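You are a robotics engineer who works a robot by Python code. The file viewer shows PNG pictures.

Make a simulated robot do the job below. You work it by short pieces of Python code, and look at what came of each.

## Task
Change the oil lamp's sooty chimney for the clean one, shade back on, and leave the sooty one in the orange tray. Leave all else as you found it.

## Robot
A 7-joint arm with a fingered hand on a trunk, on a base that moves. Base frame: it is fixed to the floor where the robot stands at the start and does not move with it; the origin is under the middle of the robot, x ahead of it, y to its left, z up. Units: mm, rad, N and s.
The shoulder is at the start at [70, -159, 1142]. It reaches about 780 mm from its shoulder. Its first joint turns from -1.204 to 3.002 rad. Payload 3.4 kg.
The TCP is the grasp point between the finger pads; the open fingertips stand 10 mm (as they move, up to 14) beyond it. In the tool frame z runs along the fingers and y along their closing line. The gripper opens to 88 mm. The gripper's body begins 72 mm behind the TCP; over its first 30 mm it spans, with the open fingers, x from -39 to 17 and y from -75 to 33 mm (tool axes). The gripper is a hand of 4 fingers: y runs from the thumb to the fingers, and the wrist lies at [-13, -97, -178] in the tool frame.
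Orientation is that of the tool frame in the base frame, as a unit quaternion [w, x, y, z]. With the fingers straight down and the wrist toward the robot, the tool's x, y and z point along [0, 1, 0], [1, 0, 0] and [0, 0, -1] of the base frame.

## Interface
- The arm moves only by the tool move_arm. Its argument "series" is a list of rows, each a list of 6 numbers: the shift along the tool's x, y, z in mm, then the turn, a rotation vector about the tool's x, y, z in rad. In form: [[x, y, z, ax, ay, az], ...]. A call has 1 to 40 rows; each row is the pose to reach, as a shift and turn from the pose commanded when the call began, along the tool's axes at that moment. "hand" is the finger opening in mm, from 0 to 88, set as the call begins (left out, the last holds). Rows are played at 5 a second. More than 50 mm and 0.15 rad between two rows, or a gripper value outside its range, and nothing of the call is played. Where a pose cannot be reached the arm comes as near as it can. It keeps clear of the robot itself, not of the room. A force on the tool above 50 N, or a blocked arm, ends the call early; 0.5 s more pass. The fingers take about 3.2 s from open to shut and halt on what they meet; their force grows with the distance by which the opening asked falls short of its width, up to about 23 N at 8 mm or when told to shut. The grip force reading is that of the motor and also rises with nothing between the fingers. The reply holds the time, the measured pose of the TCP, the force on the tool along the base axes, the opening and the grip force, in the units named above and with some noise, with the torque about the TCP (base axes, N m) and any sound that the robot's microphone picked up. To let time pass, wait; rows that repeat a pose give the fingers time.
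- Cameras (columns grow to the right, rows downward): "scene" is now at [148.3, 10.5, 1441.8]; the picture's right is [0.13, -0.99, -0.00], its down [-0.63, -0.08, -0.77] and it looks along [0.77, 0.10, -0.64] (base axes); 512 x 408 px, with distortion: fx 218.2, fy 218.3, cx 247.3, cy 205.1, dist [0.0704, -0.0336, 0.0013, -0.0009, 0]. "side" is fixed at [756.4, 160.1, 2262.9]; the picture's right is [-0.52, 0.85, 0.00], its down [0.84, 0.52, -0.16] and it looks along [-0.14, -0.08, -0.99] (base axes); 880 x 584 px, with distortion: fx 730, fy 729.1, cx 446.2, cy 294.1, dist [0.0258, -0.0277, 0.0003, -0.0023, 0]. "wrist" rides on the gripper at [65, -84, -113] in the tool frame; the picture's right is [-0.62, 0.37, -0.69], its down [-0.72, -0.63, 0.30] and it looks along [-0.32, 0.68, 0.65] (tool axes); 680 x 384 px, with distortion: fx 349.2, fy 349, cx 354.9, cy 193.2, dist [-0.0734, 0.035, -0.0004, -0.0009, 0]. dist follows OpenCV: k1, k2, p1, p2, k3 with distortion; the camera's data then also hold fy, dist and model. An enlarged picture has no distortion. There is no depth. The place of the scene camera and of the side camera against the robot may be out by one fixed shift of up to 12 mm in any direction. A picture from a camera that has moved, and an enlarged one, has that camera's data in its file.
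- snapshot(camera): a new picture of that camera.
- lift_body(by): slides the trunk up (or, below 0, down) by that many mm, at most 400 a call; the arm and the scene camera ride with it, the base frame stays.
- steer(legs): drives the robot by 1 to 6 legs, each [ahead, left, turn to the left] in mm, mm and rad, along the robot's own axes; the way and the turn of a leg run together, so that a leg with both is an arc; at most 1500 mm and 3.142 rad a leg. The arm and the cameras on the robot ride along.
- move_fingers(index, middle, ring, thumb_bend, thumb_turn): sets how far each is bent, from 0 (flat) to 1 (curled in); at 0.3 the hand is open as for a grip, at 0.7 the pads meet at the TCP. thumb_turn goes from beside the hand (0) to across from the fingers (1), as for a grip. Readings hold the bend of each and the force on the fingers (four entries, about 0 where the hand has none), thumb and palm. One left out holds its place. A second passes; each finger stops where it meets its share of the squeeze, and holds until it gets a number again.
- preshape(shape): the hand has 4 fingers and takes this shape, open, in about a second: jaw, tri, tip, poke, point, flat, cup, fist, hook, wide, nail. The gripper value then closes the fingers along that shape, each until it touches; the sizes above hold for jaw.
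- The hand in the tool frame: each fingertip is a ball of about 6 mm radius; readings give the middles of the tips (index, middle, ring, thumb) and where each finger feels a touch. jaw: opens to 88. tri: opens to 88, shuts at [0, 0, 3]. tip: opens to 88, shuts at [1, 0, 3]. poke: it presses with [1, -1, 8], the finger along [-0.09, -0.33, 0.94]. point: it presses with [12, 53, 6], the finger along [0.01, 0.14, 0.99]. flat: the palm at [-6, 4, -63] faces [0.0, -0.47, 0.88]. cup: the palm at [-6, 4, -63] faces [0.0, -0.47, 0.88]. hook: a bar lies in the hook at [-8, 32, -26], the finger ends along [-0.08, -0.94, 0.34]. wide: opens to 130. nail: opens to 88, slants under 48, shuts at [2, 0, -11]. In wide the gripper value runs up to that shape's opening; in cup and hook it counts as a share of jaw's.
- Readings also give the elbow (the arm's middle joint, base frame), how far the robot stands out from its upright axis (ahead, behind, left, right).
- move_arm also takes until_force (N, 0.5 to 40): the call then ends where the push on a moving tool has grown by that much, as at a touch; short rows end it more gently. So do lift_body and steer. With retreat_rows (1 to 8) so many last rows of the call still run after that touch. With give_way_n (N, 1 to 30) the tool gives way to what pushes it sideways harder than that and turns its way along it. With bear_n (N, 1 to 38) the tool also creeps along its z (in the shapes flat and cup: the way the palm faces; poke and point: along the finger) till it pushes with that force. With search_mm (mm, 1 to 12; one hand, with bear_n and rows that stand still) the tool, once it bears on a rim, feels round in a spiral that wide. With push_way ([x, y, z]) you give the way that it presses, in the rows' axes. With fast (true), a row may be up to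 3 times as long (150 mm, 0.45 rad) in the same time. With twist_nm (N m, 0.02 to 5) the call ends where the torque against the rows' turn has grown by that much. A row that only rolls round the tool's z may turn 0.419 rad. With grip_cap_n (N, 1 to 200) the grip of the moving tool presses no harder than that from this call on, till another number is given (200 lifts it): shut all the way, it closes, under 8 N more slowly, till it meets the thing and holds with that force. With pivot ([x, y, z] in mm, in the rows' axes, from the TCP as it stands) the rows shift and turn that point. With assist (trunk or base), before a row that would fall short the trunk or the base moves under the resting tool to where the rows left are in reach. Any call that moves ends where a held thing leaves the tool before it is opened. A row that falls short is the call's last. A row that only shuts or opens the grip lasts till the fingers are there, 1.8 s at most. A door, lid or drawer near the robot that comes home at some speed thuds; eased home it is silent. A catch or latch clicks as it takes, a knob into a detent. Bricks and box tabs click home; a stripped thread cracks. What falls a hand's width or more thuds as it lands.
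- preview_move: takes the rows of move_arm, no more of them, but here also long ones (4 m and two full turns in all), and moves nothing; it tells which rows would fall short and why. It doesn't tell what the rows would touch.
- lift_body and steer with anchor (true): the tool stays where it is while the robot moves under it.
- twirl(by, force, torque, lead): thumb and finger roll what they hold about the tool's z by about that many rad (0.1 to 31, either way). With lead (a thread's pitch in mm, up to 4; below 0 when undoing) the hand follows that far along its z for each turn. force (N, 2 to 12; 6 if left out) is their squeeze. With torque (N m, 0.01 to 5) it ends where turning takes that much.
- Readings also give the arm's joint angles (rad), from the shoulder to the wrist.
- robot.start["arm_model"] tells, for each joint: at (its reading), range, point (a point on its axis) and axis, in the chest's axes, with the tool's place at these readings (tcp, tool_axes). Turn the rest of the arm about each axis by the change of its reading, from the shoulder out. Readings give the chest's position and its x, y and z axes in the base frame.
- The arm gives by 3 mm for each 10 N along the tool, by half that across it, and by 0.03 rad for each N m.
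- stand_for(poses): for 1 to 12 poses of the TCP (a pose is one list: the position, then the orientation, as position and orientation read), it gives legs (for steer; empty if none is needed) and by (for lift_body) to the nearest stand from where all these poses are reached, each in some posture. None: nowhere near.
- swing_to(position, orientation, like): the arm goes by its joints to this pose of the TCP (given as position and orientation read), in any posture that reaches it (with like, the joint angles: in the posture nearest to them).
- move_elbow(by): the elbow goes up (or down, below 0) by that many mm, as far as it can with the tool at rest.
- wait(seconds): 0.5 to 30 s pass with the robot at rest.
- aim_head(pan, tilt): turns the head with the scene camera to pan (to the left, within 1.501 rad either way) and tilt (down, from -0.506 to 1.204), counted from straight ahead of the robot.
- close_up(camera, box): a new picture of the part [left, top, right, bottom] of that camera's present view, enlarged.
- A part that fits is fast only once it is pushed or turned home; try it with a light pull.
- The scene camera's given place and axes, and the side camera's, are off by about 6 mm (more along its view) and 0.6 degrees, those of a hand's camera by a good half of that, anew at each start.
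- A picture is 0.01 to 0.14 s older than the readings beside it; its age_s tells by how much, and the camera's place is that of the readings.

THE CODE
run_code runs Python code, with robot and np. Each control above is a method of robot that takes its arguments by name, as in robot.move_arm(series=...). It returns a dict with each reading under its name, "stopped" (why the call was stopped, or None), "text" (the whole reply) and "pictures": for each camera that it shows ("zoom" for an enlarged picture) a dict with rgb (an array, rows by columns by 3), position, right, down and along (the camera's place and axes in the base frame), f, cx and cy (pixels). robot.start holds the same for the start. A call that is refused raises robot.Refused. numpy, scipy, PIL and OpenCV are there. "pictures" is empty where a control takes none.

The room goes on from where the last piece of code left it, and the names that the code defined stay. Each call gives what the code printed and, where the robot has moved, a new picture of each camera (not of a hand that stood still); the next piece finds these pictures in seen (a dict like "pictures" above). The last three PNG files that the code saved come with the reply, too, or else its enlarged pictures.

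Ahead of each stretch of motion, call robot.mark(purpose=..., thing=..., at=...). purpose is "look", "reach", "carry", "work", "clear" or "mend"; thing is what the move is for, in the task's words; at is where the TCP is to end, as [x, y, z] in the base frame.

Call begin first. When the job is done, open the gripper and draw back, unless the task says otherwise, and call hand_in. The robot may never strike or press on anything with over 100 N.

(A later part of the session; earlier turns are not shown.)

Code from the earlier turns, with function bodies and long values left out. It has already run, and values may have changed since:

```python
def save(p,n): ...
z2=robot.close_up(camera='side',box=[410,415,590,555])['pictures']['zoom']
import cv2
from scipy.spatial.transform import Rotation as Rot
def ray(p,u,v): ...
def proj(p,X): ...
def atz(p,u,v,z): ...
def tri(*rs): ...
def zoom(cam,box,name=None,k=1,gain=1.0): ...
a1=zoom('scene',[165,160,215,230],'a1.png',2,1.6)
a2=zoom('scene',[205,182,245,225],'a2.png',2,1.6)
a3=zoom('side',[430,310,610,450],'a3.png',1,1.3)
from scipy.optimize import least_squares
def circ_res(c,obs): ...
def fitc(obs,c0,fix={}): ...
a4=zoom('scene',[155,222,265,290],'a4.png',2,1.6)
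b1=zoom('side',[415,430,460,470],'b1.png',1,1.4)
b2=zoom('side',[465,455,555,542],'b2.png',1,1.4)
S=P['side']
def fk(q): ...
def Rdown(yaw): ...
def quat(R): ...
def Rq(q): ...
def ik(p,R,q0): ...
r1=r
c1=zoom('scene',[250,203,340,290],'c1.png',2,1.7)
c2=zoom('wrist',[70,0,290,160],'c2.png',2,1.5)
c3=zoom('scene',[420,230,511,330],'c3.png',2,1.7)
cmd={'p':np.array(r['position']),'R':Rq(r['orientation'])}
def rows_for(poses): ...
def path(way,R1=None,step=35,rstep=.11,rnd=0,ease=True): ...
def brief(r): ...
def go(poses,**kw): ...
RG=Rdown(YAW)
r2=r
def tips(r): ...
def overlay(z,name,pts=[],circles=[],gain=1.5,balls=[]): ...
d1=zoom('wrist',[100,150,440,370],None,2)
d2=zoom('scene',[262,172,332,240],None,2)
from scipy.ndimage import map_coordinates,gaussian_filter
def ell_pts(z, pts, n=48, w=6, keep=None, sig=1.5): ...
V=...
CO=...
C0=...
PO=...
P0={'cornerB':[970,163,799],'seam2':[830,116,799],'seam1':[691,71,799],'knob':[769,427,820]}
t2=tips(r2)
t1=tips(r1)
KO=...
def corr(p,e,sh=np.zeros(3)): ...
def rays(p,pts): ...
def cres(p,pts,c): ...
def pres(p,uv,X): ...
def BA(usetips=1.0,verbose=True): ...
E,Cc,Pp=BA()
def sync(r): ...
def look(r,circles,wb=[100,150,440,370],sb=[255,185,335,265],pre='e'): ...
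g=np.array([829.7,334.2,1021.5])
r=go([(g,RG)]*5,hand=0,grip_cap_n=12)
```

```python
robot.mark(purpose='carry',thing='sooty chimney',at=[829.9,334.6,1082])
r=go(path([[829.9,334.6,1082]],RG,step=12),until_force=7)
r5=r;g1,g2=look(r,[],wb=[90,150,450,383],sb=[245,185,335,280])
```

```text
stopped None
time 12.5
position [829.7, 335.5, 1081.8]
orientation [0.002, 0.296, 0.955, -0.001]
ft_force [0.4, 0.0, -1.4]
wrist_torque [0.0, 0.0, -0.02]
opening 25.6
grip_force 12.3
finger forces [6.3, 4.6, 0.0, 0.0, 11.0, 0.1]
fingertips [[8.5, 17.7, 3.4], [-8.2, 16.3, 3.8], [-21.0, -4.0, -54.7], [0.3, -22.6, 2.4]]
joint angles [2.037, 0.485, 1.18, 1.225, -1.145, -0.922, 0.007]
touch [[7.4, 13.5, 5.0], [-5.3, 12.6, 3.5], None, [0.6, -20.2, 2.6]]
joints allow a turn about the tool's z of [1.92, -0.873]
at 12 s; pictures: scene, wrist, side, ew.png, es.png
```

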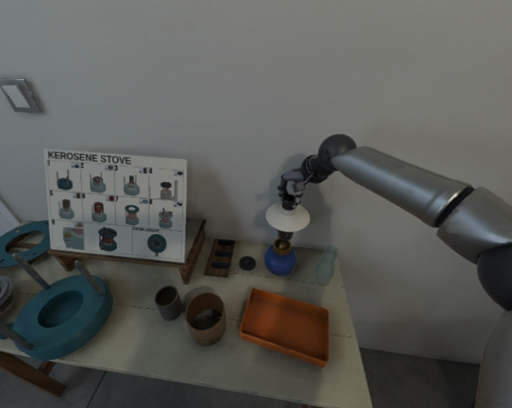

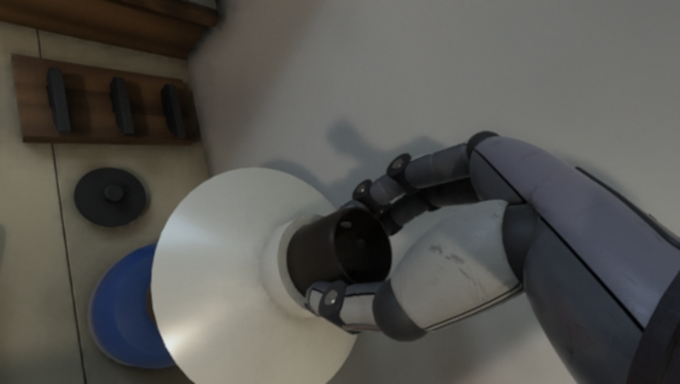

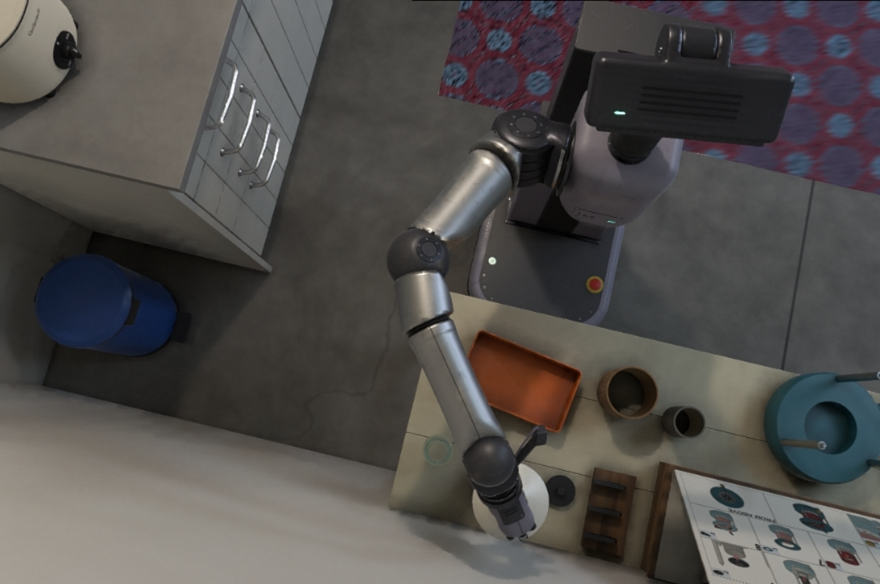

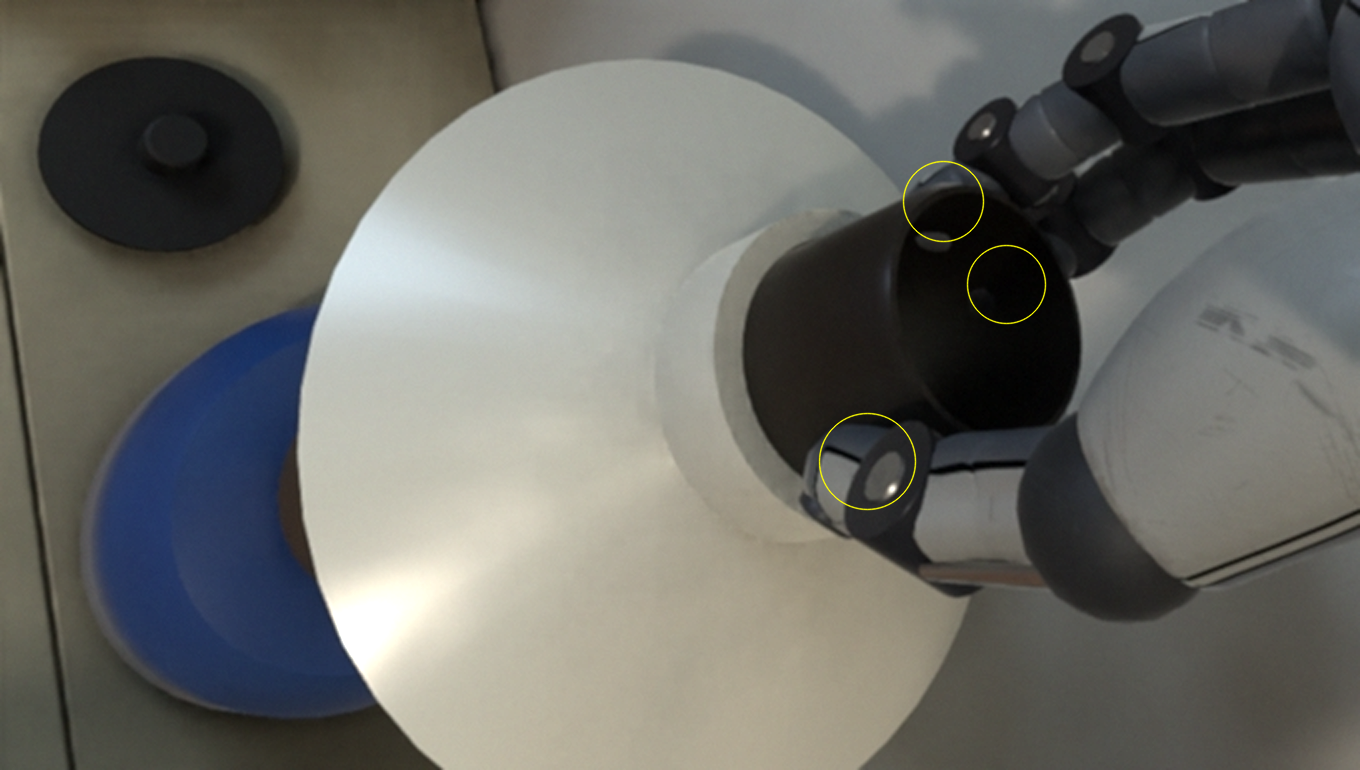

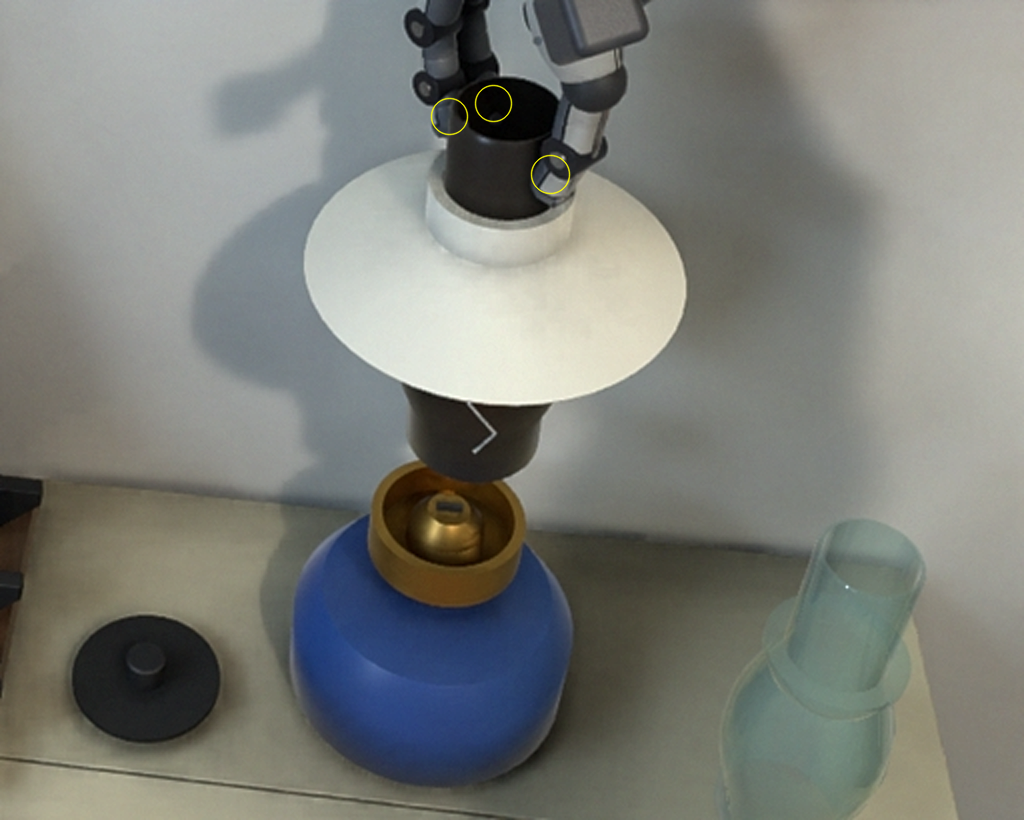

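```python
cs=lambda z:corr(z,E['scene']);cw=lambda z:corr(z,E['wrist']);cd=lambda z:corr(z,E['side'])
TC=[tri(ray(cs(a4),*u),ray(cd(a3),*u2))[0] for u,u2 in [((672,430),(272,85)),((73,440),(692,255)),((156,192),(600,503)),((683,184),(174,333))]]
print(np.array(TC),np.mean(TC,0))
def cres3(p,pts,c,nrm,rad):
    d=rays(p,pts);o=p['position'];X=o+d*(((c-o)@nrm)/(d@nrm))[:,None]
    v=X-c;rr=np.linalg.norm(v,axis=1);n=v/rr[:,None];t=np.cross(nrm,n)
    m=np.cross(t,d);m/=np.linalg.norm(m,axis=1)[:,None]
    return (rr-rad)*np.abs((m*n).sum(1))
def fitbody(obs,x0,prior=None):
    # obs: (cam, pts, depth below reference, radius); x: ref xyz, tilt x,y in mm per 100
    def f(x):
        n=np.array([x[3]/100,x[4]/100,1]);n/=np.linalg.norm(n)
        R=[cres3(p,pts,x[:3]-n*dz,n,rad)/max(1,np.sqrt(len(pts)/10)) for p,pts,dz,rad in obs]
        if prior is not None: R.append((x-np.r_[x0,0,0])*prior)
        return np.concatenate(R)
    o=least_squares(f,np.r_[x0,0,0]);print('fit',o.x.round(1),'rms',np.sqrt(np.mean(o.fun**2)).round(2),'sd',(0.3*np.sqrt(np.diag(np.linalg.inv(o.jac.T@o.jac)))).round(1));return o.x
rw=ell_pts(g1,[(298,440),(635,59),(415,768),(320,305),(400,160),(850,150),(930,690)],keep=lambda x,y:x<850 and y<760,w=10)
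rs=ell_pts(g2,[(304,258),(686,288),(520,405),(400,160),(620,188),(380,372),(640,370)],keep=lambda x,y:y>200)
x=fitbody([(cw(g1),rw,66.8,62.9),(cs(g2),rs,66.8,62.9)],[829,333,1095])
ft=[(408,440),(420,462),(445,476),(480,482),(515,474),(535,455)]
print(fitc([(cs(g2),ft)],[829,333,946,23],{2:946}))
gal=ell_pts(g2,[(371,508),(526,525),(450,572),(415,461),(505,485),(395,551),(505,558)],keep=lambda x,y:y<525 and (x<415 or y>488),w=4)+[(450,572),(395,551),(505,558)]
print('gallery outer',fitc([(cs(g2),gal),(cs(a1),[(449,450),(616,430),(535,488),(480,481),(590,469)])],[829.5,334,900,30],{0:829.6}))
print('gallery inner',fitc([(cs(g2),[(381,510),(515,523),(450,563),(402,546),(497,551),(410,474)])],[829.5,334,900,26],{0:829.6}))
```

```text
[[592.  138.7 838. ]
 [557.  349.5 840.8]
 [678.9 369.6 840.3]
 [715.7 159.8 836.4]] [635.9   254.4   838.875]
fit [ 826.6  334.2 1091.7   -4.2    2.1] rms 0.07 sd [0.3 0.3 0.3 0.5 0.4]
(array([828. , 330.5, 946. ,  23.7]), 0.33)
gallery outer (array([829.6, 334.3, 898.3,  28.8]), 0.67)
gallery inner (array([829.6, 334.5, 898.5,  24.4]), 0.65)
at 12 s; pictures: none, as the robot has not moved
```

```python
def level(x,R):
    n=np.array([x[3]/100,x[4]/100,1]);n/=np.linalg.norm(n)
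    return Rot.from_rotvec(np.cross(n,[0,0,1])).as_matrix()@R
RT=level([0,0,0,-3.8,2.0],RG)
ps=path([[637,256,1075],[637,256,956]],RT,step=30,rnd=70)
print(len(ps),robot.preview_move(series=rows_for(ps))['text'])
robot.mark(purpose='carry',thing='sooty chimney',at=[637,256,942])
r=go(ps)
r6=r;h1,h2=look(r,[],wb=[90,150,450,383],sb=[235,260,340,370])
h3=zoom('side',[470,458,535,518],'h3.png',1,1.6)
```

```text
14 every row is in reach
fingertips at the last pose, as now bent (base frame): [[640.0, 276.0, 951.0], [652.0, 265.0, 952.0], [654.0, 240.0, 1009.0], [624.0, 237.0, 952.0]]
stopped None
time 15.7
position [637.7, 256.0, 955.8]
orientation [-0.017, 0.299, 0.954, 0.003]
ft_force [0.5, 0.2, -2.1]
wrist_torque [0.0, 0.01, 0.05]
opening 25.8
grip_force 11.7
finger forces [6.8, 5.5, 0.0, 0.0, 11.5, 0.0]
fingertips [[6.6, 17.8, 3.5], [-7.1, 16.8, 3.0], [-21.0, -4.0, -54.7], [0.3, -24.0, 2.5]]
joint angles [2.169, 0.967, 0.888, 2.313, -1.906, -0.709, 0.85]
touch [[7.1, 13.8, 2.8], [-5.1, 13.4, 3.5], None, [1.2, -20.4, 3.5]]
joints allow a turn about the tool's z of [3.316, -3.491]
at 16 s; pictures: scene, wrist, side, ew.png, es.png, h3.png
```

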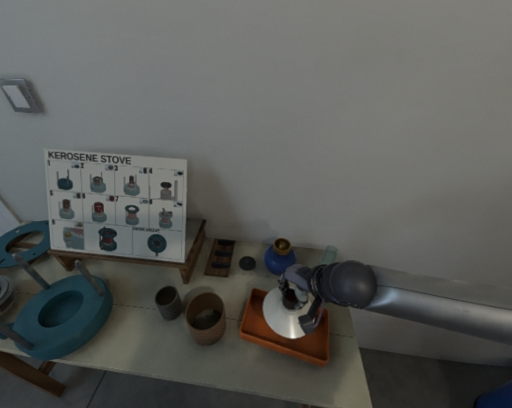

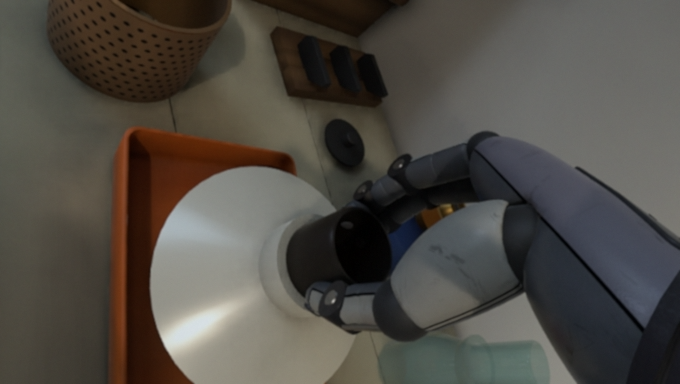

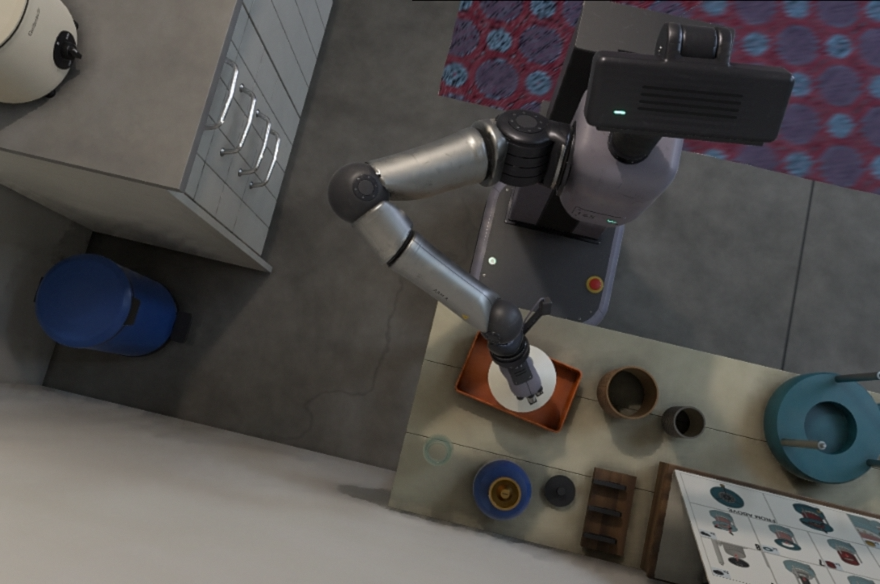

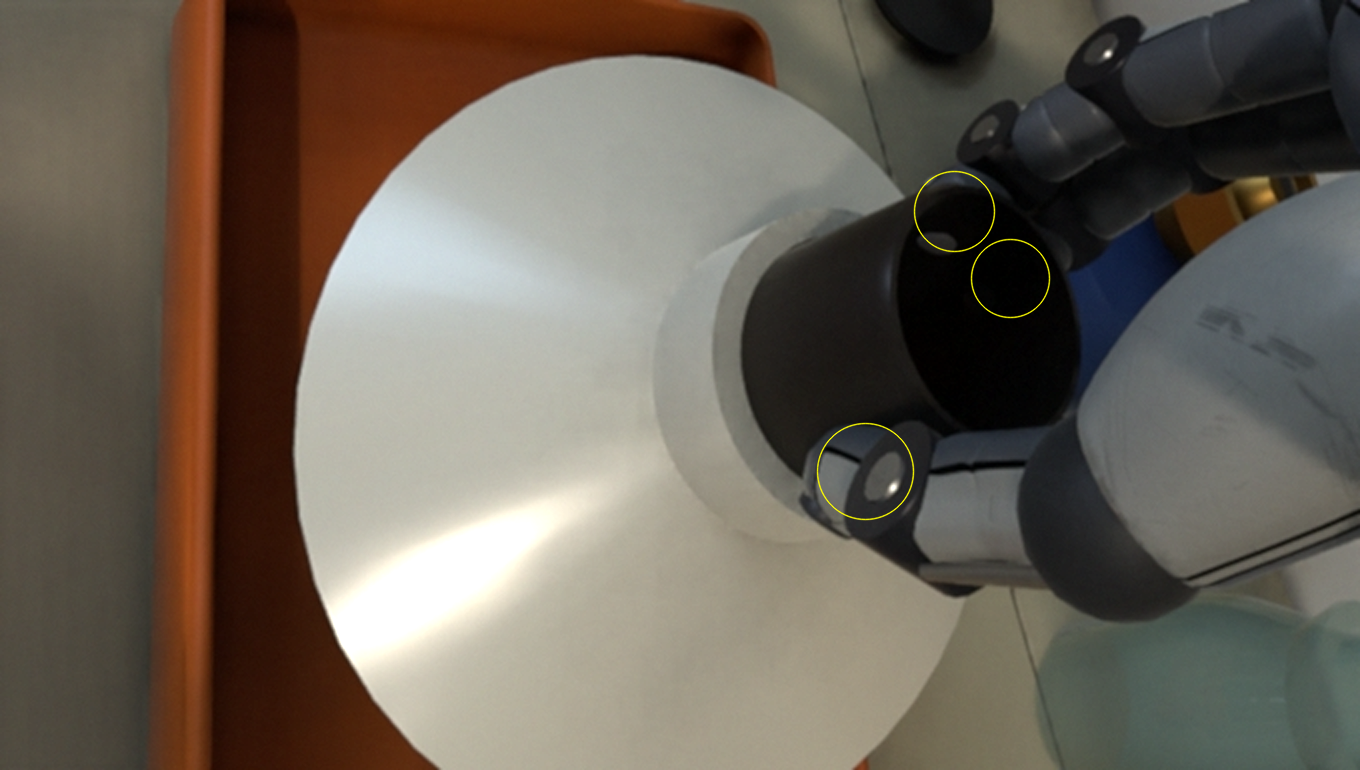

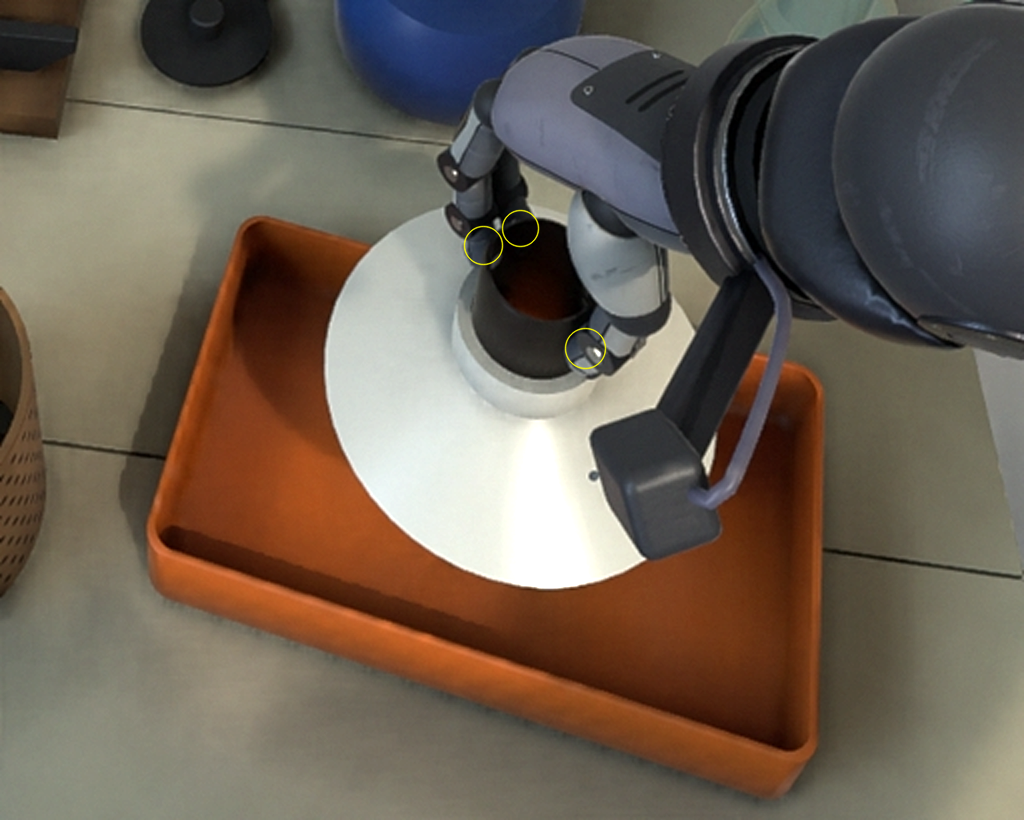

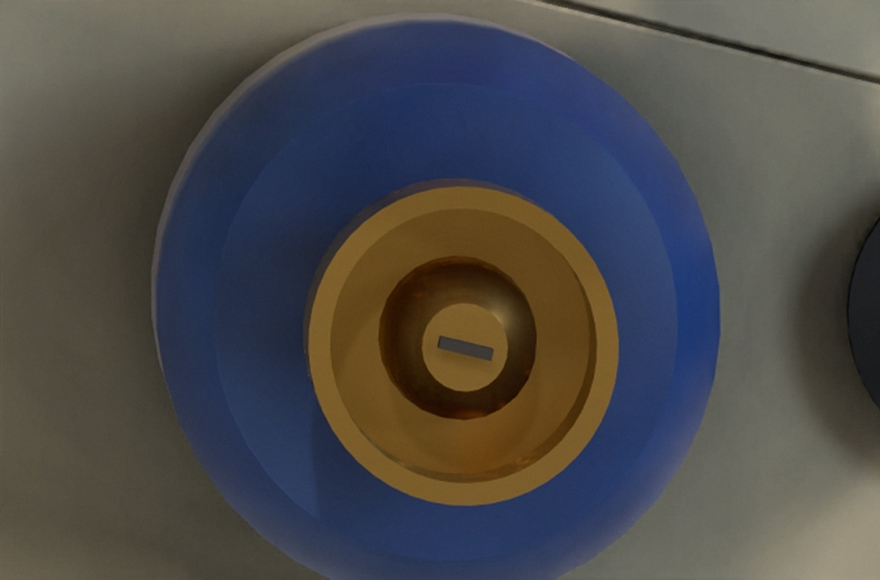

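```python
h4=zoom('scene',[262,232,304,266],None,2)
go_=ell_pts(h3,[(308,345),(619,345),(463,186),(463,505),(353,233),(573,458)],w=3,sig=1)
gi_=ell_pts(h3,[(330,345),(597,345),(463,209),(463,482),(369,249),(557,442)],w=3,sig=1)
print('gallery outer',fitc([(cd(h3),go_),(cs(g2),gal)],[829.5,334,900,30]))
print('gallery inner',fitc([(cd(h3),gi_),(cs(g2),[(381,510),(515,523),(450,563),(402,546),(497,551),(410,474)])],[829.5,334,900,26]))
rw=ell_pts(h1,[(293,440),(635,55),(415,768),(318,305),(400,160),(850,145),(925,690)],keep=lambda x,y:x<850 and y<760,w=10)
rs=ell_pts(h2,[(324,365),(545,589),(430,210),(370,250),(400,528),(635,566),(716,430),(685,320)],keep=lambda x,y:x<430 or (y>560 and x<640))
x=fitbody([(cw(h1),rw,66.8,62.9),(cs(h2),rs,66.8,62.9)],[637,255,966])
robot.mark(purpose='carry',thing='sooty chimney',at=[637,256,941])
r=go(path([[637,256,935]],RT,step=2.5,ease=False),until_force=2.5)
r7=r;i1,i2=look(r,[],wb=[90,150,450,383],sb=[235,260,340,370])
```

```text
gallery outer (array([829.1, 334.4, 899.1,  28.9]), 0.22)
gallery inner (array([829.1, 334.3, 899.5,  24.9]), 0.27)
fit [634.9 253.4 966.    1.   -1.7] rms 0.05 sd [0.8 0.8 1.  1.1 1.3]
stopped stopped in row 9: the force on the tool changed by as much as was asked; the commanded pose now lies on the row's line, as far along as the tool got
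time 17.9
position [637.2, 255.5, 940.1]
orientation [-0.017, 0.299, 0.954, 0.003]
ft_force [-0.8, -0.2, -0.1]
wrist_torque [0.01, 0.0, 0.0]
opening 25.5
grip_force 12.2
finger forces [7.4, 4.4, 0.0, 0.0, 11.5, 0.0]
fingertips [[6.6, 17.8, 3.5], [-8.6, 16.0, 3.0], [-21.0, -4.0, -54.7], [1.0, -22.9, 3.5]]
joint angles [2.133, 0.958, 0.873, 2.309, -1.976, -0.689, 0.888]
touch [[7.5, 14.7, 3.8], [-5.7, 12.8, 2.8], None, [1.0, -18.9, 2.5]]
joints allow a turn about the tool's z of [2.269, -0.175]
stopped in row 9 the force on the tool changed by as much as was asked; the commanded pose now lies on the row's line, as far along as the tool got
at 18 s; pictures: scene, wrist, side, ew.png, es.png
```

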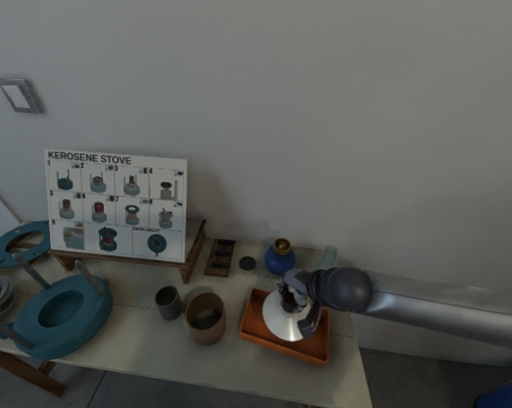

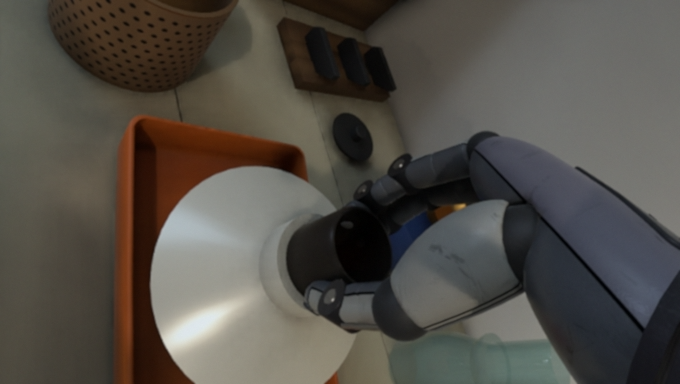

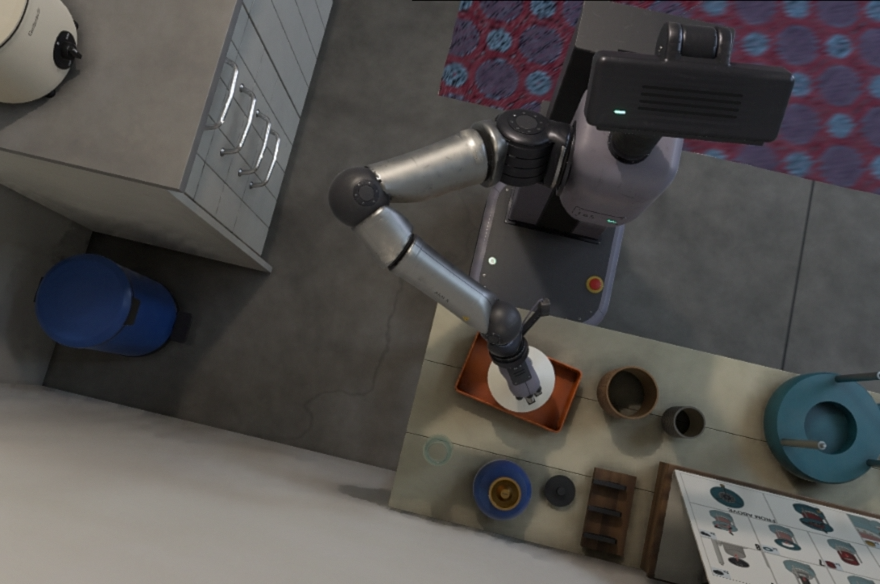

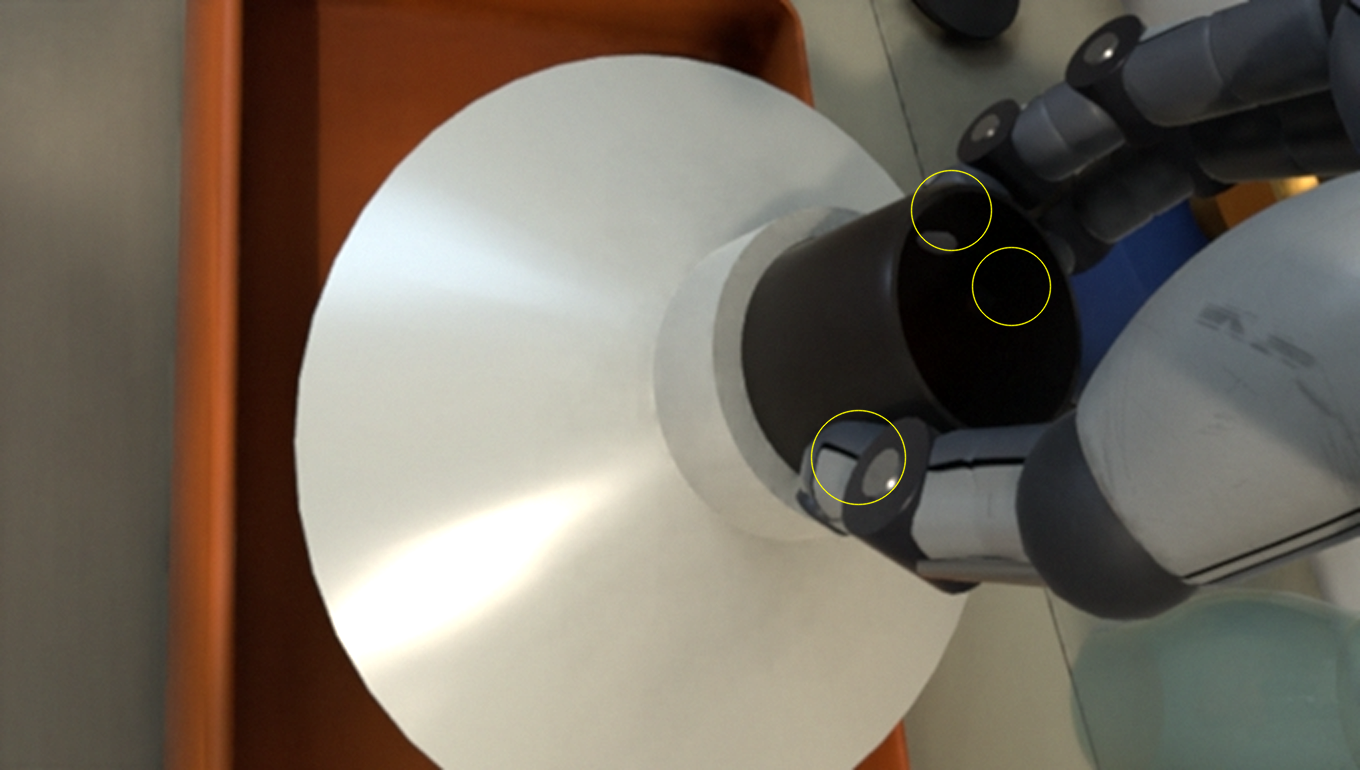

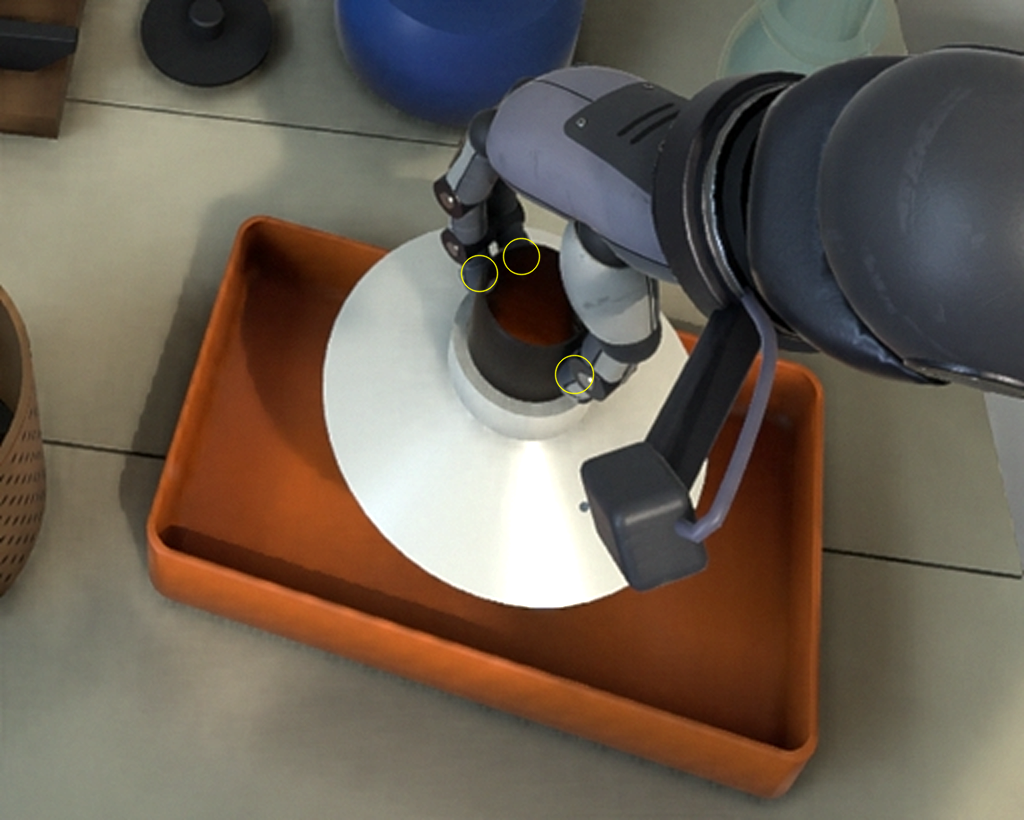

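```python
robot.mark(purpose='clear',thing='sooty chimney',at=[637,255.5,940])
r=go([(cmd['p'].copy(),cmd['R'])]*2,hand=58)
if r['opening']>50:
    robot.mark(purpose='reach',thing='clean chimney',at=[830,193,932])
    ps=path([[636.5,254.5,1000],[829.5,192.5,1000],[829.5,192.5,975]],RG,step=34,rnd=28)
    r=go(ps)
r8=r;j1,j2=look(r,[Cc['ctop'],[829,191,799.5,23]],wb=[90,150,450,383],sb=[290,205,370,292])
j3=zoom('scene',[235,270,340,370],'j3.png',2,1.6)
```

```text
stopped None
time 19.5
position [635.8, 254.3, 939.9]
orientation [-0.017, 0.299, 0.954, 0.003]
ft_force [0.4, -0.5, 0.4]
wrist_torque [0.06, -0.02, -0.04]
opening 59.9
grip_force 0.0
finger forces [0.0, 0.1, 0.0, 0.0, 0.1, 0.0]
fingertips [[7.8, 35.5, 4.6], [-7.9, 35.3, 2.6], [-21.2, -6.0, -46.8], [-0.5, -35.6, 3.1]]
joint angles [2.133, 0.96, 0.873, 2.313, -1.979, -0.689, 0.892]
mean force [0.12, -0.03, 0.0]
joints allow a turn about the tool's z of [2.269, -0.175]
stopped None
time 22.2
position [828.4, 192.7, 976.1]
orientation [-0.005, 0.296, 0.955, 0.001]
ft_force [0.3, -0.4, -0.3]
wrist_torque [-0.01, -0.02, -0.01]
opening 59.6
grip_force 0.1
finger forces [0.0, 0.0, 0.2, 0.1, 0.0, 0.0]
fingertips [[7.8, 35.5, 4.6], [-7.9, 35.3, 2.6], [-20.9, -6.1, -46.6], [-0.5, -35.6, 3.1]]
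joint angles [2.007, 0.909, 0.99, 1.543, -1.171, -0.723, -0.187]
joints allow a turn about the tool's z of [2.967, -1.396]
at 22 s; pictures: scene, wrist, side, ew.png, es.png, j3.png
```

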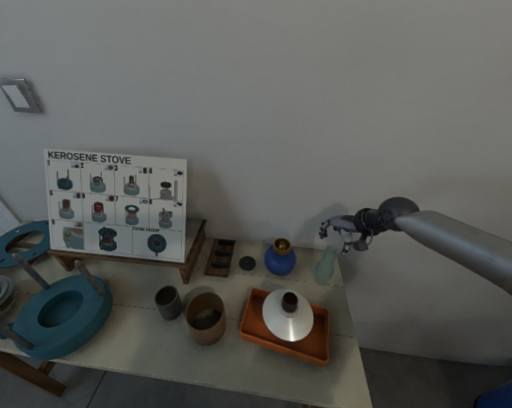

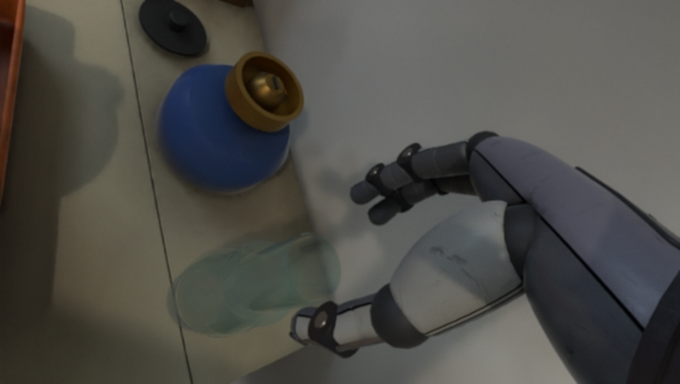

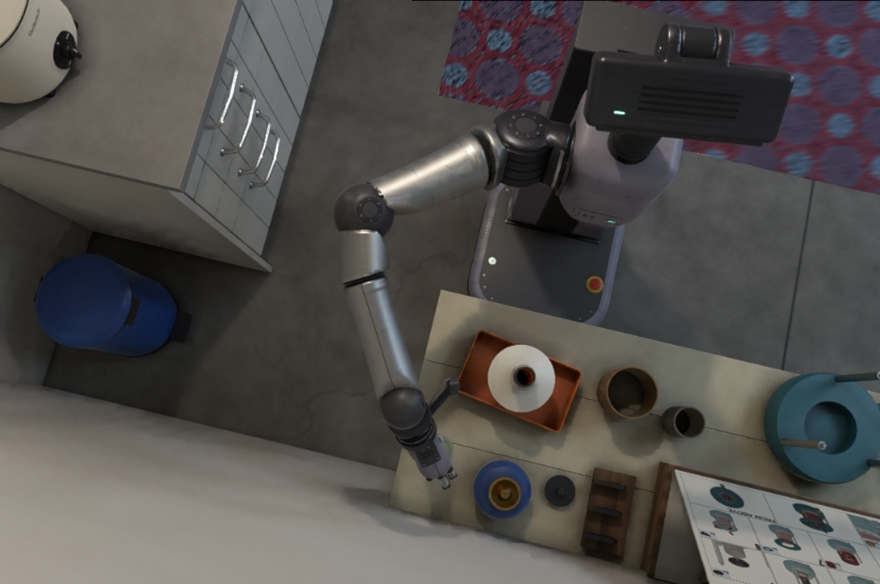

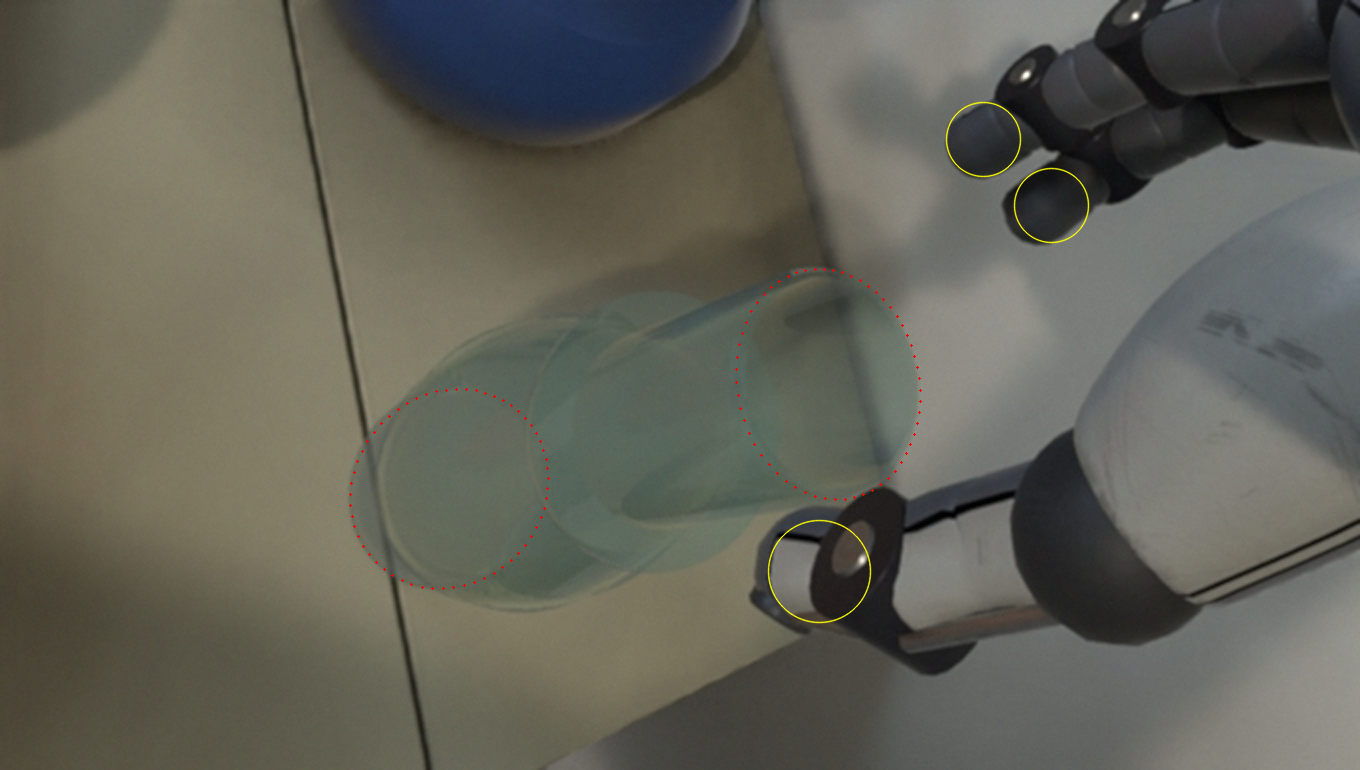

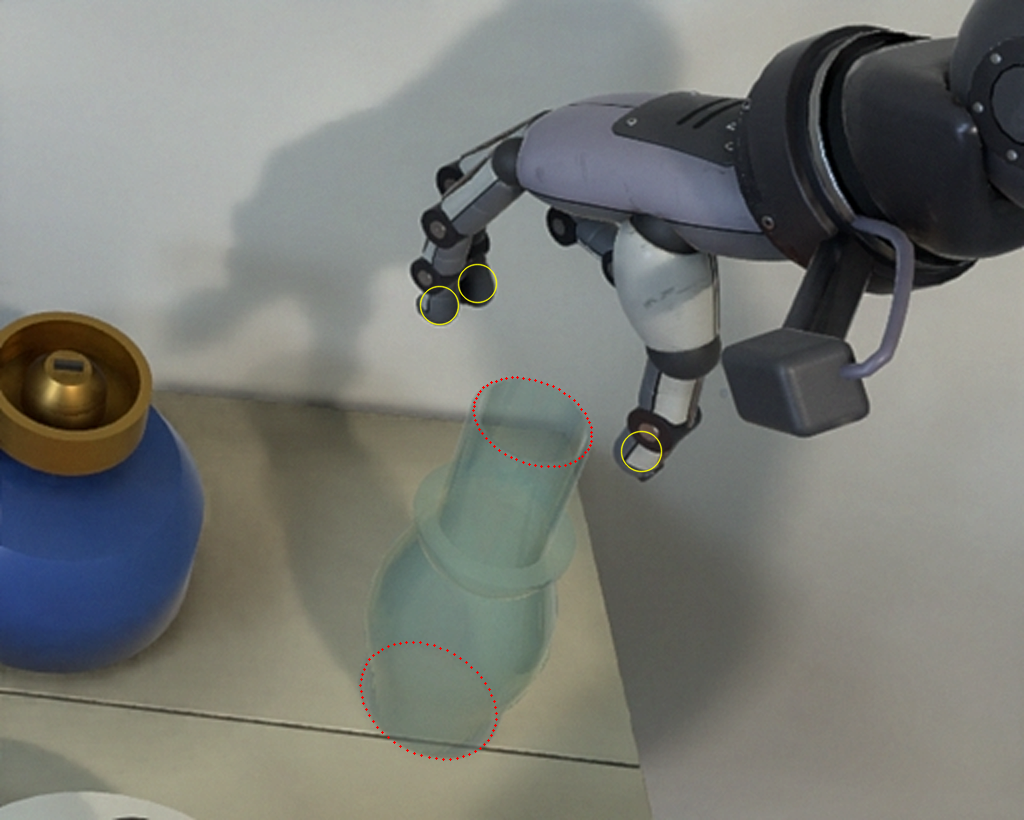

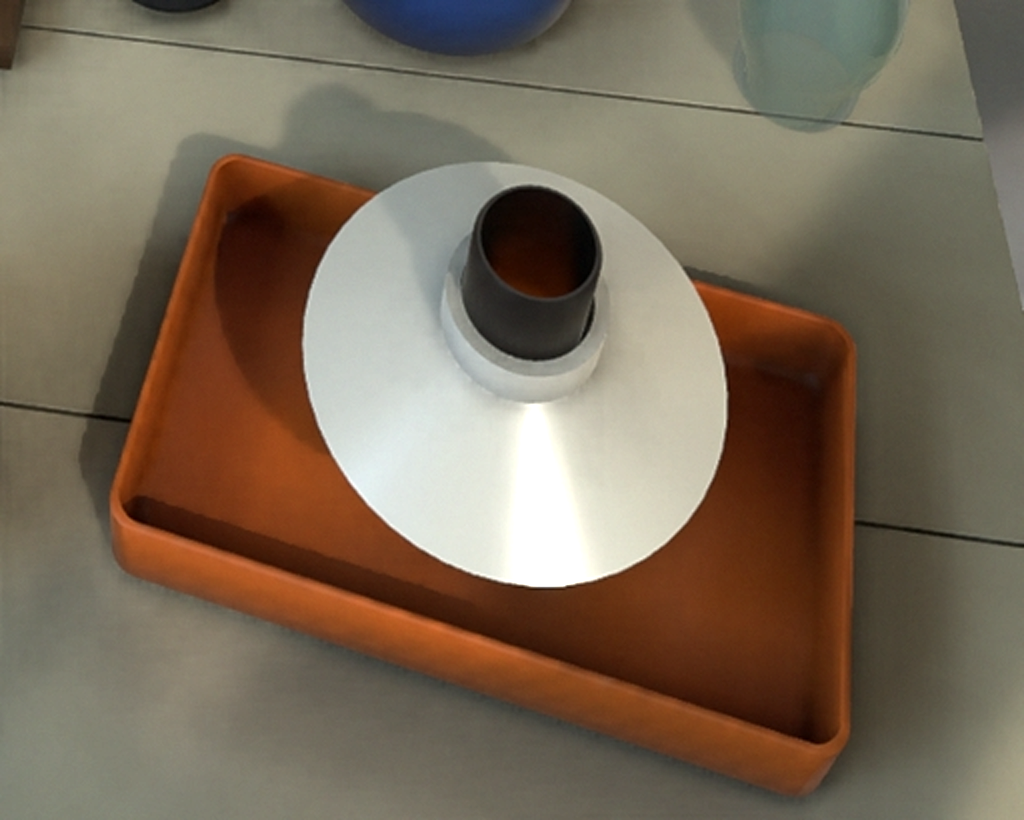

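```python
j4=zoom('wrist',[150,30,350,160],None,2);j5=zoom('side',[475,338,570,418],None,1)
GAL=[829.1,334.35,899.3]
overlay(cw(j4),'j4.png',circles=[GAL+[28.9],GAL+[24.9]])
sync(r)
g=np.array([830.4,192.9,934])
robot.mark(purpose='reach',thing='clean chimney',at=g.tolist())
r=go(path([g],RG,step=16),hand=52)
if np.linalg.norm(np.array(r['position'])-g)<3 and max(r['finger forces'])<.6:
    sync(r)
    r=go([(g,RG)]*6,hand=0,grip_cap_n=9)
r9=r;k1,k2=look(r,[Cc['ctop'],[829,191,799.5,23]],wb=[90,150,450,383],sb=[290,205,370,292])
```

```text
stopped None
time 23.5
position [831.7, 194.0, 931.8]
orientation [0.0, 0.297, 0.955, 0.001]
ft_force [0.0, 0.5, -0.5]
wrist_torque [0.02, -0.01, 0.0]
opening 51.7
grip_force 0.1
finger forces [0.0, 0.0, 0.0, 0.1, 0.0, 0.0]
fingertips [[6.9, 30.8, 4.0], [-7.4, 32.3, 3.1], [-22.2, -6.6, -46.5], [-0.7, -32.1, 2.1]]
joint angles [1.913, 0.897, 0.979, 1.536, -1.223, -0.625, -0.185]
joints allow a turn about the tool's z of [2.967, -1.396]
stopped None
time 25.3
position [830.1, 192.9, 934.6]
orientation [0.003, 0.296, 0.955, -0.002]
ft_force [-0.5, -0.3, -0.3]
wrist_torque [-0.01, -0.01, 0.0]
opening 28.3
grip_force 6.5
finger forces [3.1, 3.7, 0.0, 0.0, 6.6, 0.1]
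fingertips [[7.3, 18.0, 3.1], [-6.8, 20.0, 2.7], [-20.8, -6.0, -50.1], [-0.1, -22.9, 2.3]]
joint angles [1.927, 0.901, 0.97, 1.546, -1.236, -0.628, -0.171]
mean force [-0.09, 0.0, 0.12]
touch [[5.1, 15.2, 3.1], [-6.7, 15.9, 2.5], None, [-0.6, -19.9, 2.0]]
joints allow a turn about the tool's z of [2.967, -1.396]
at 25 s; pictures: scene, wrist, side, j4.png, ew.png, es.png
```

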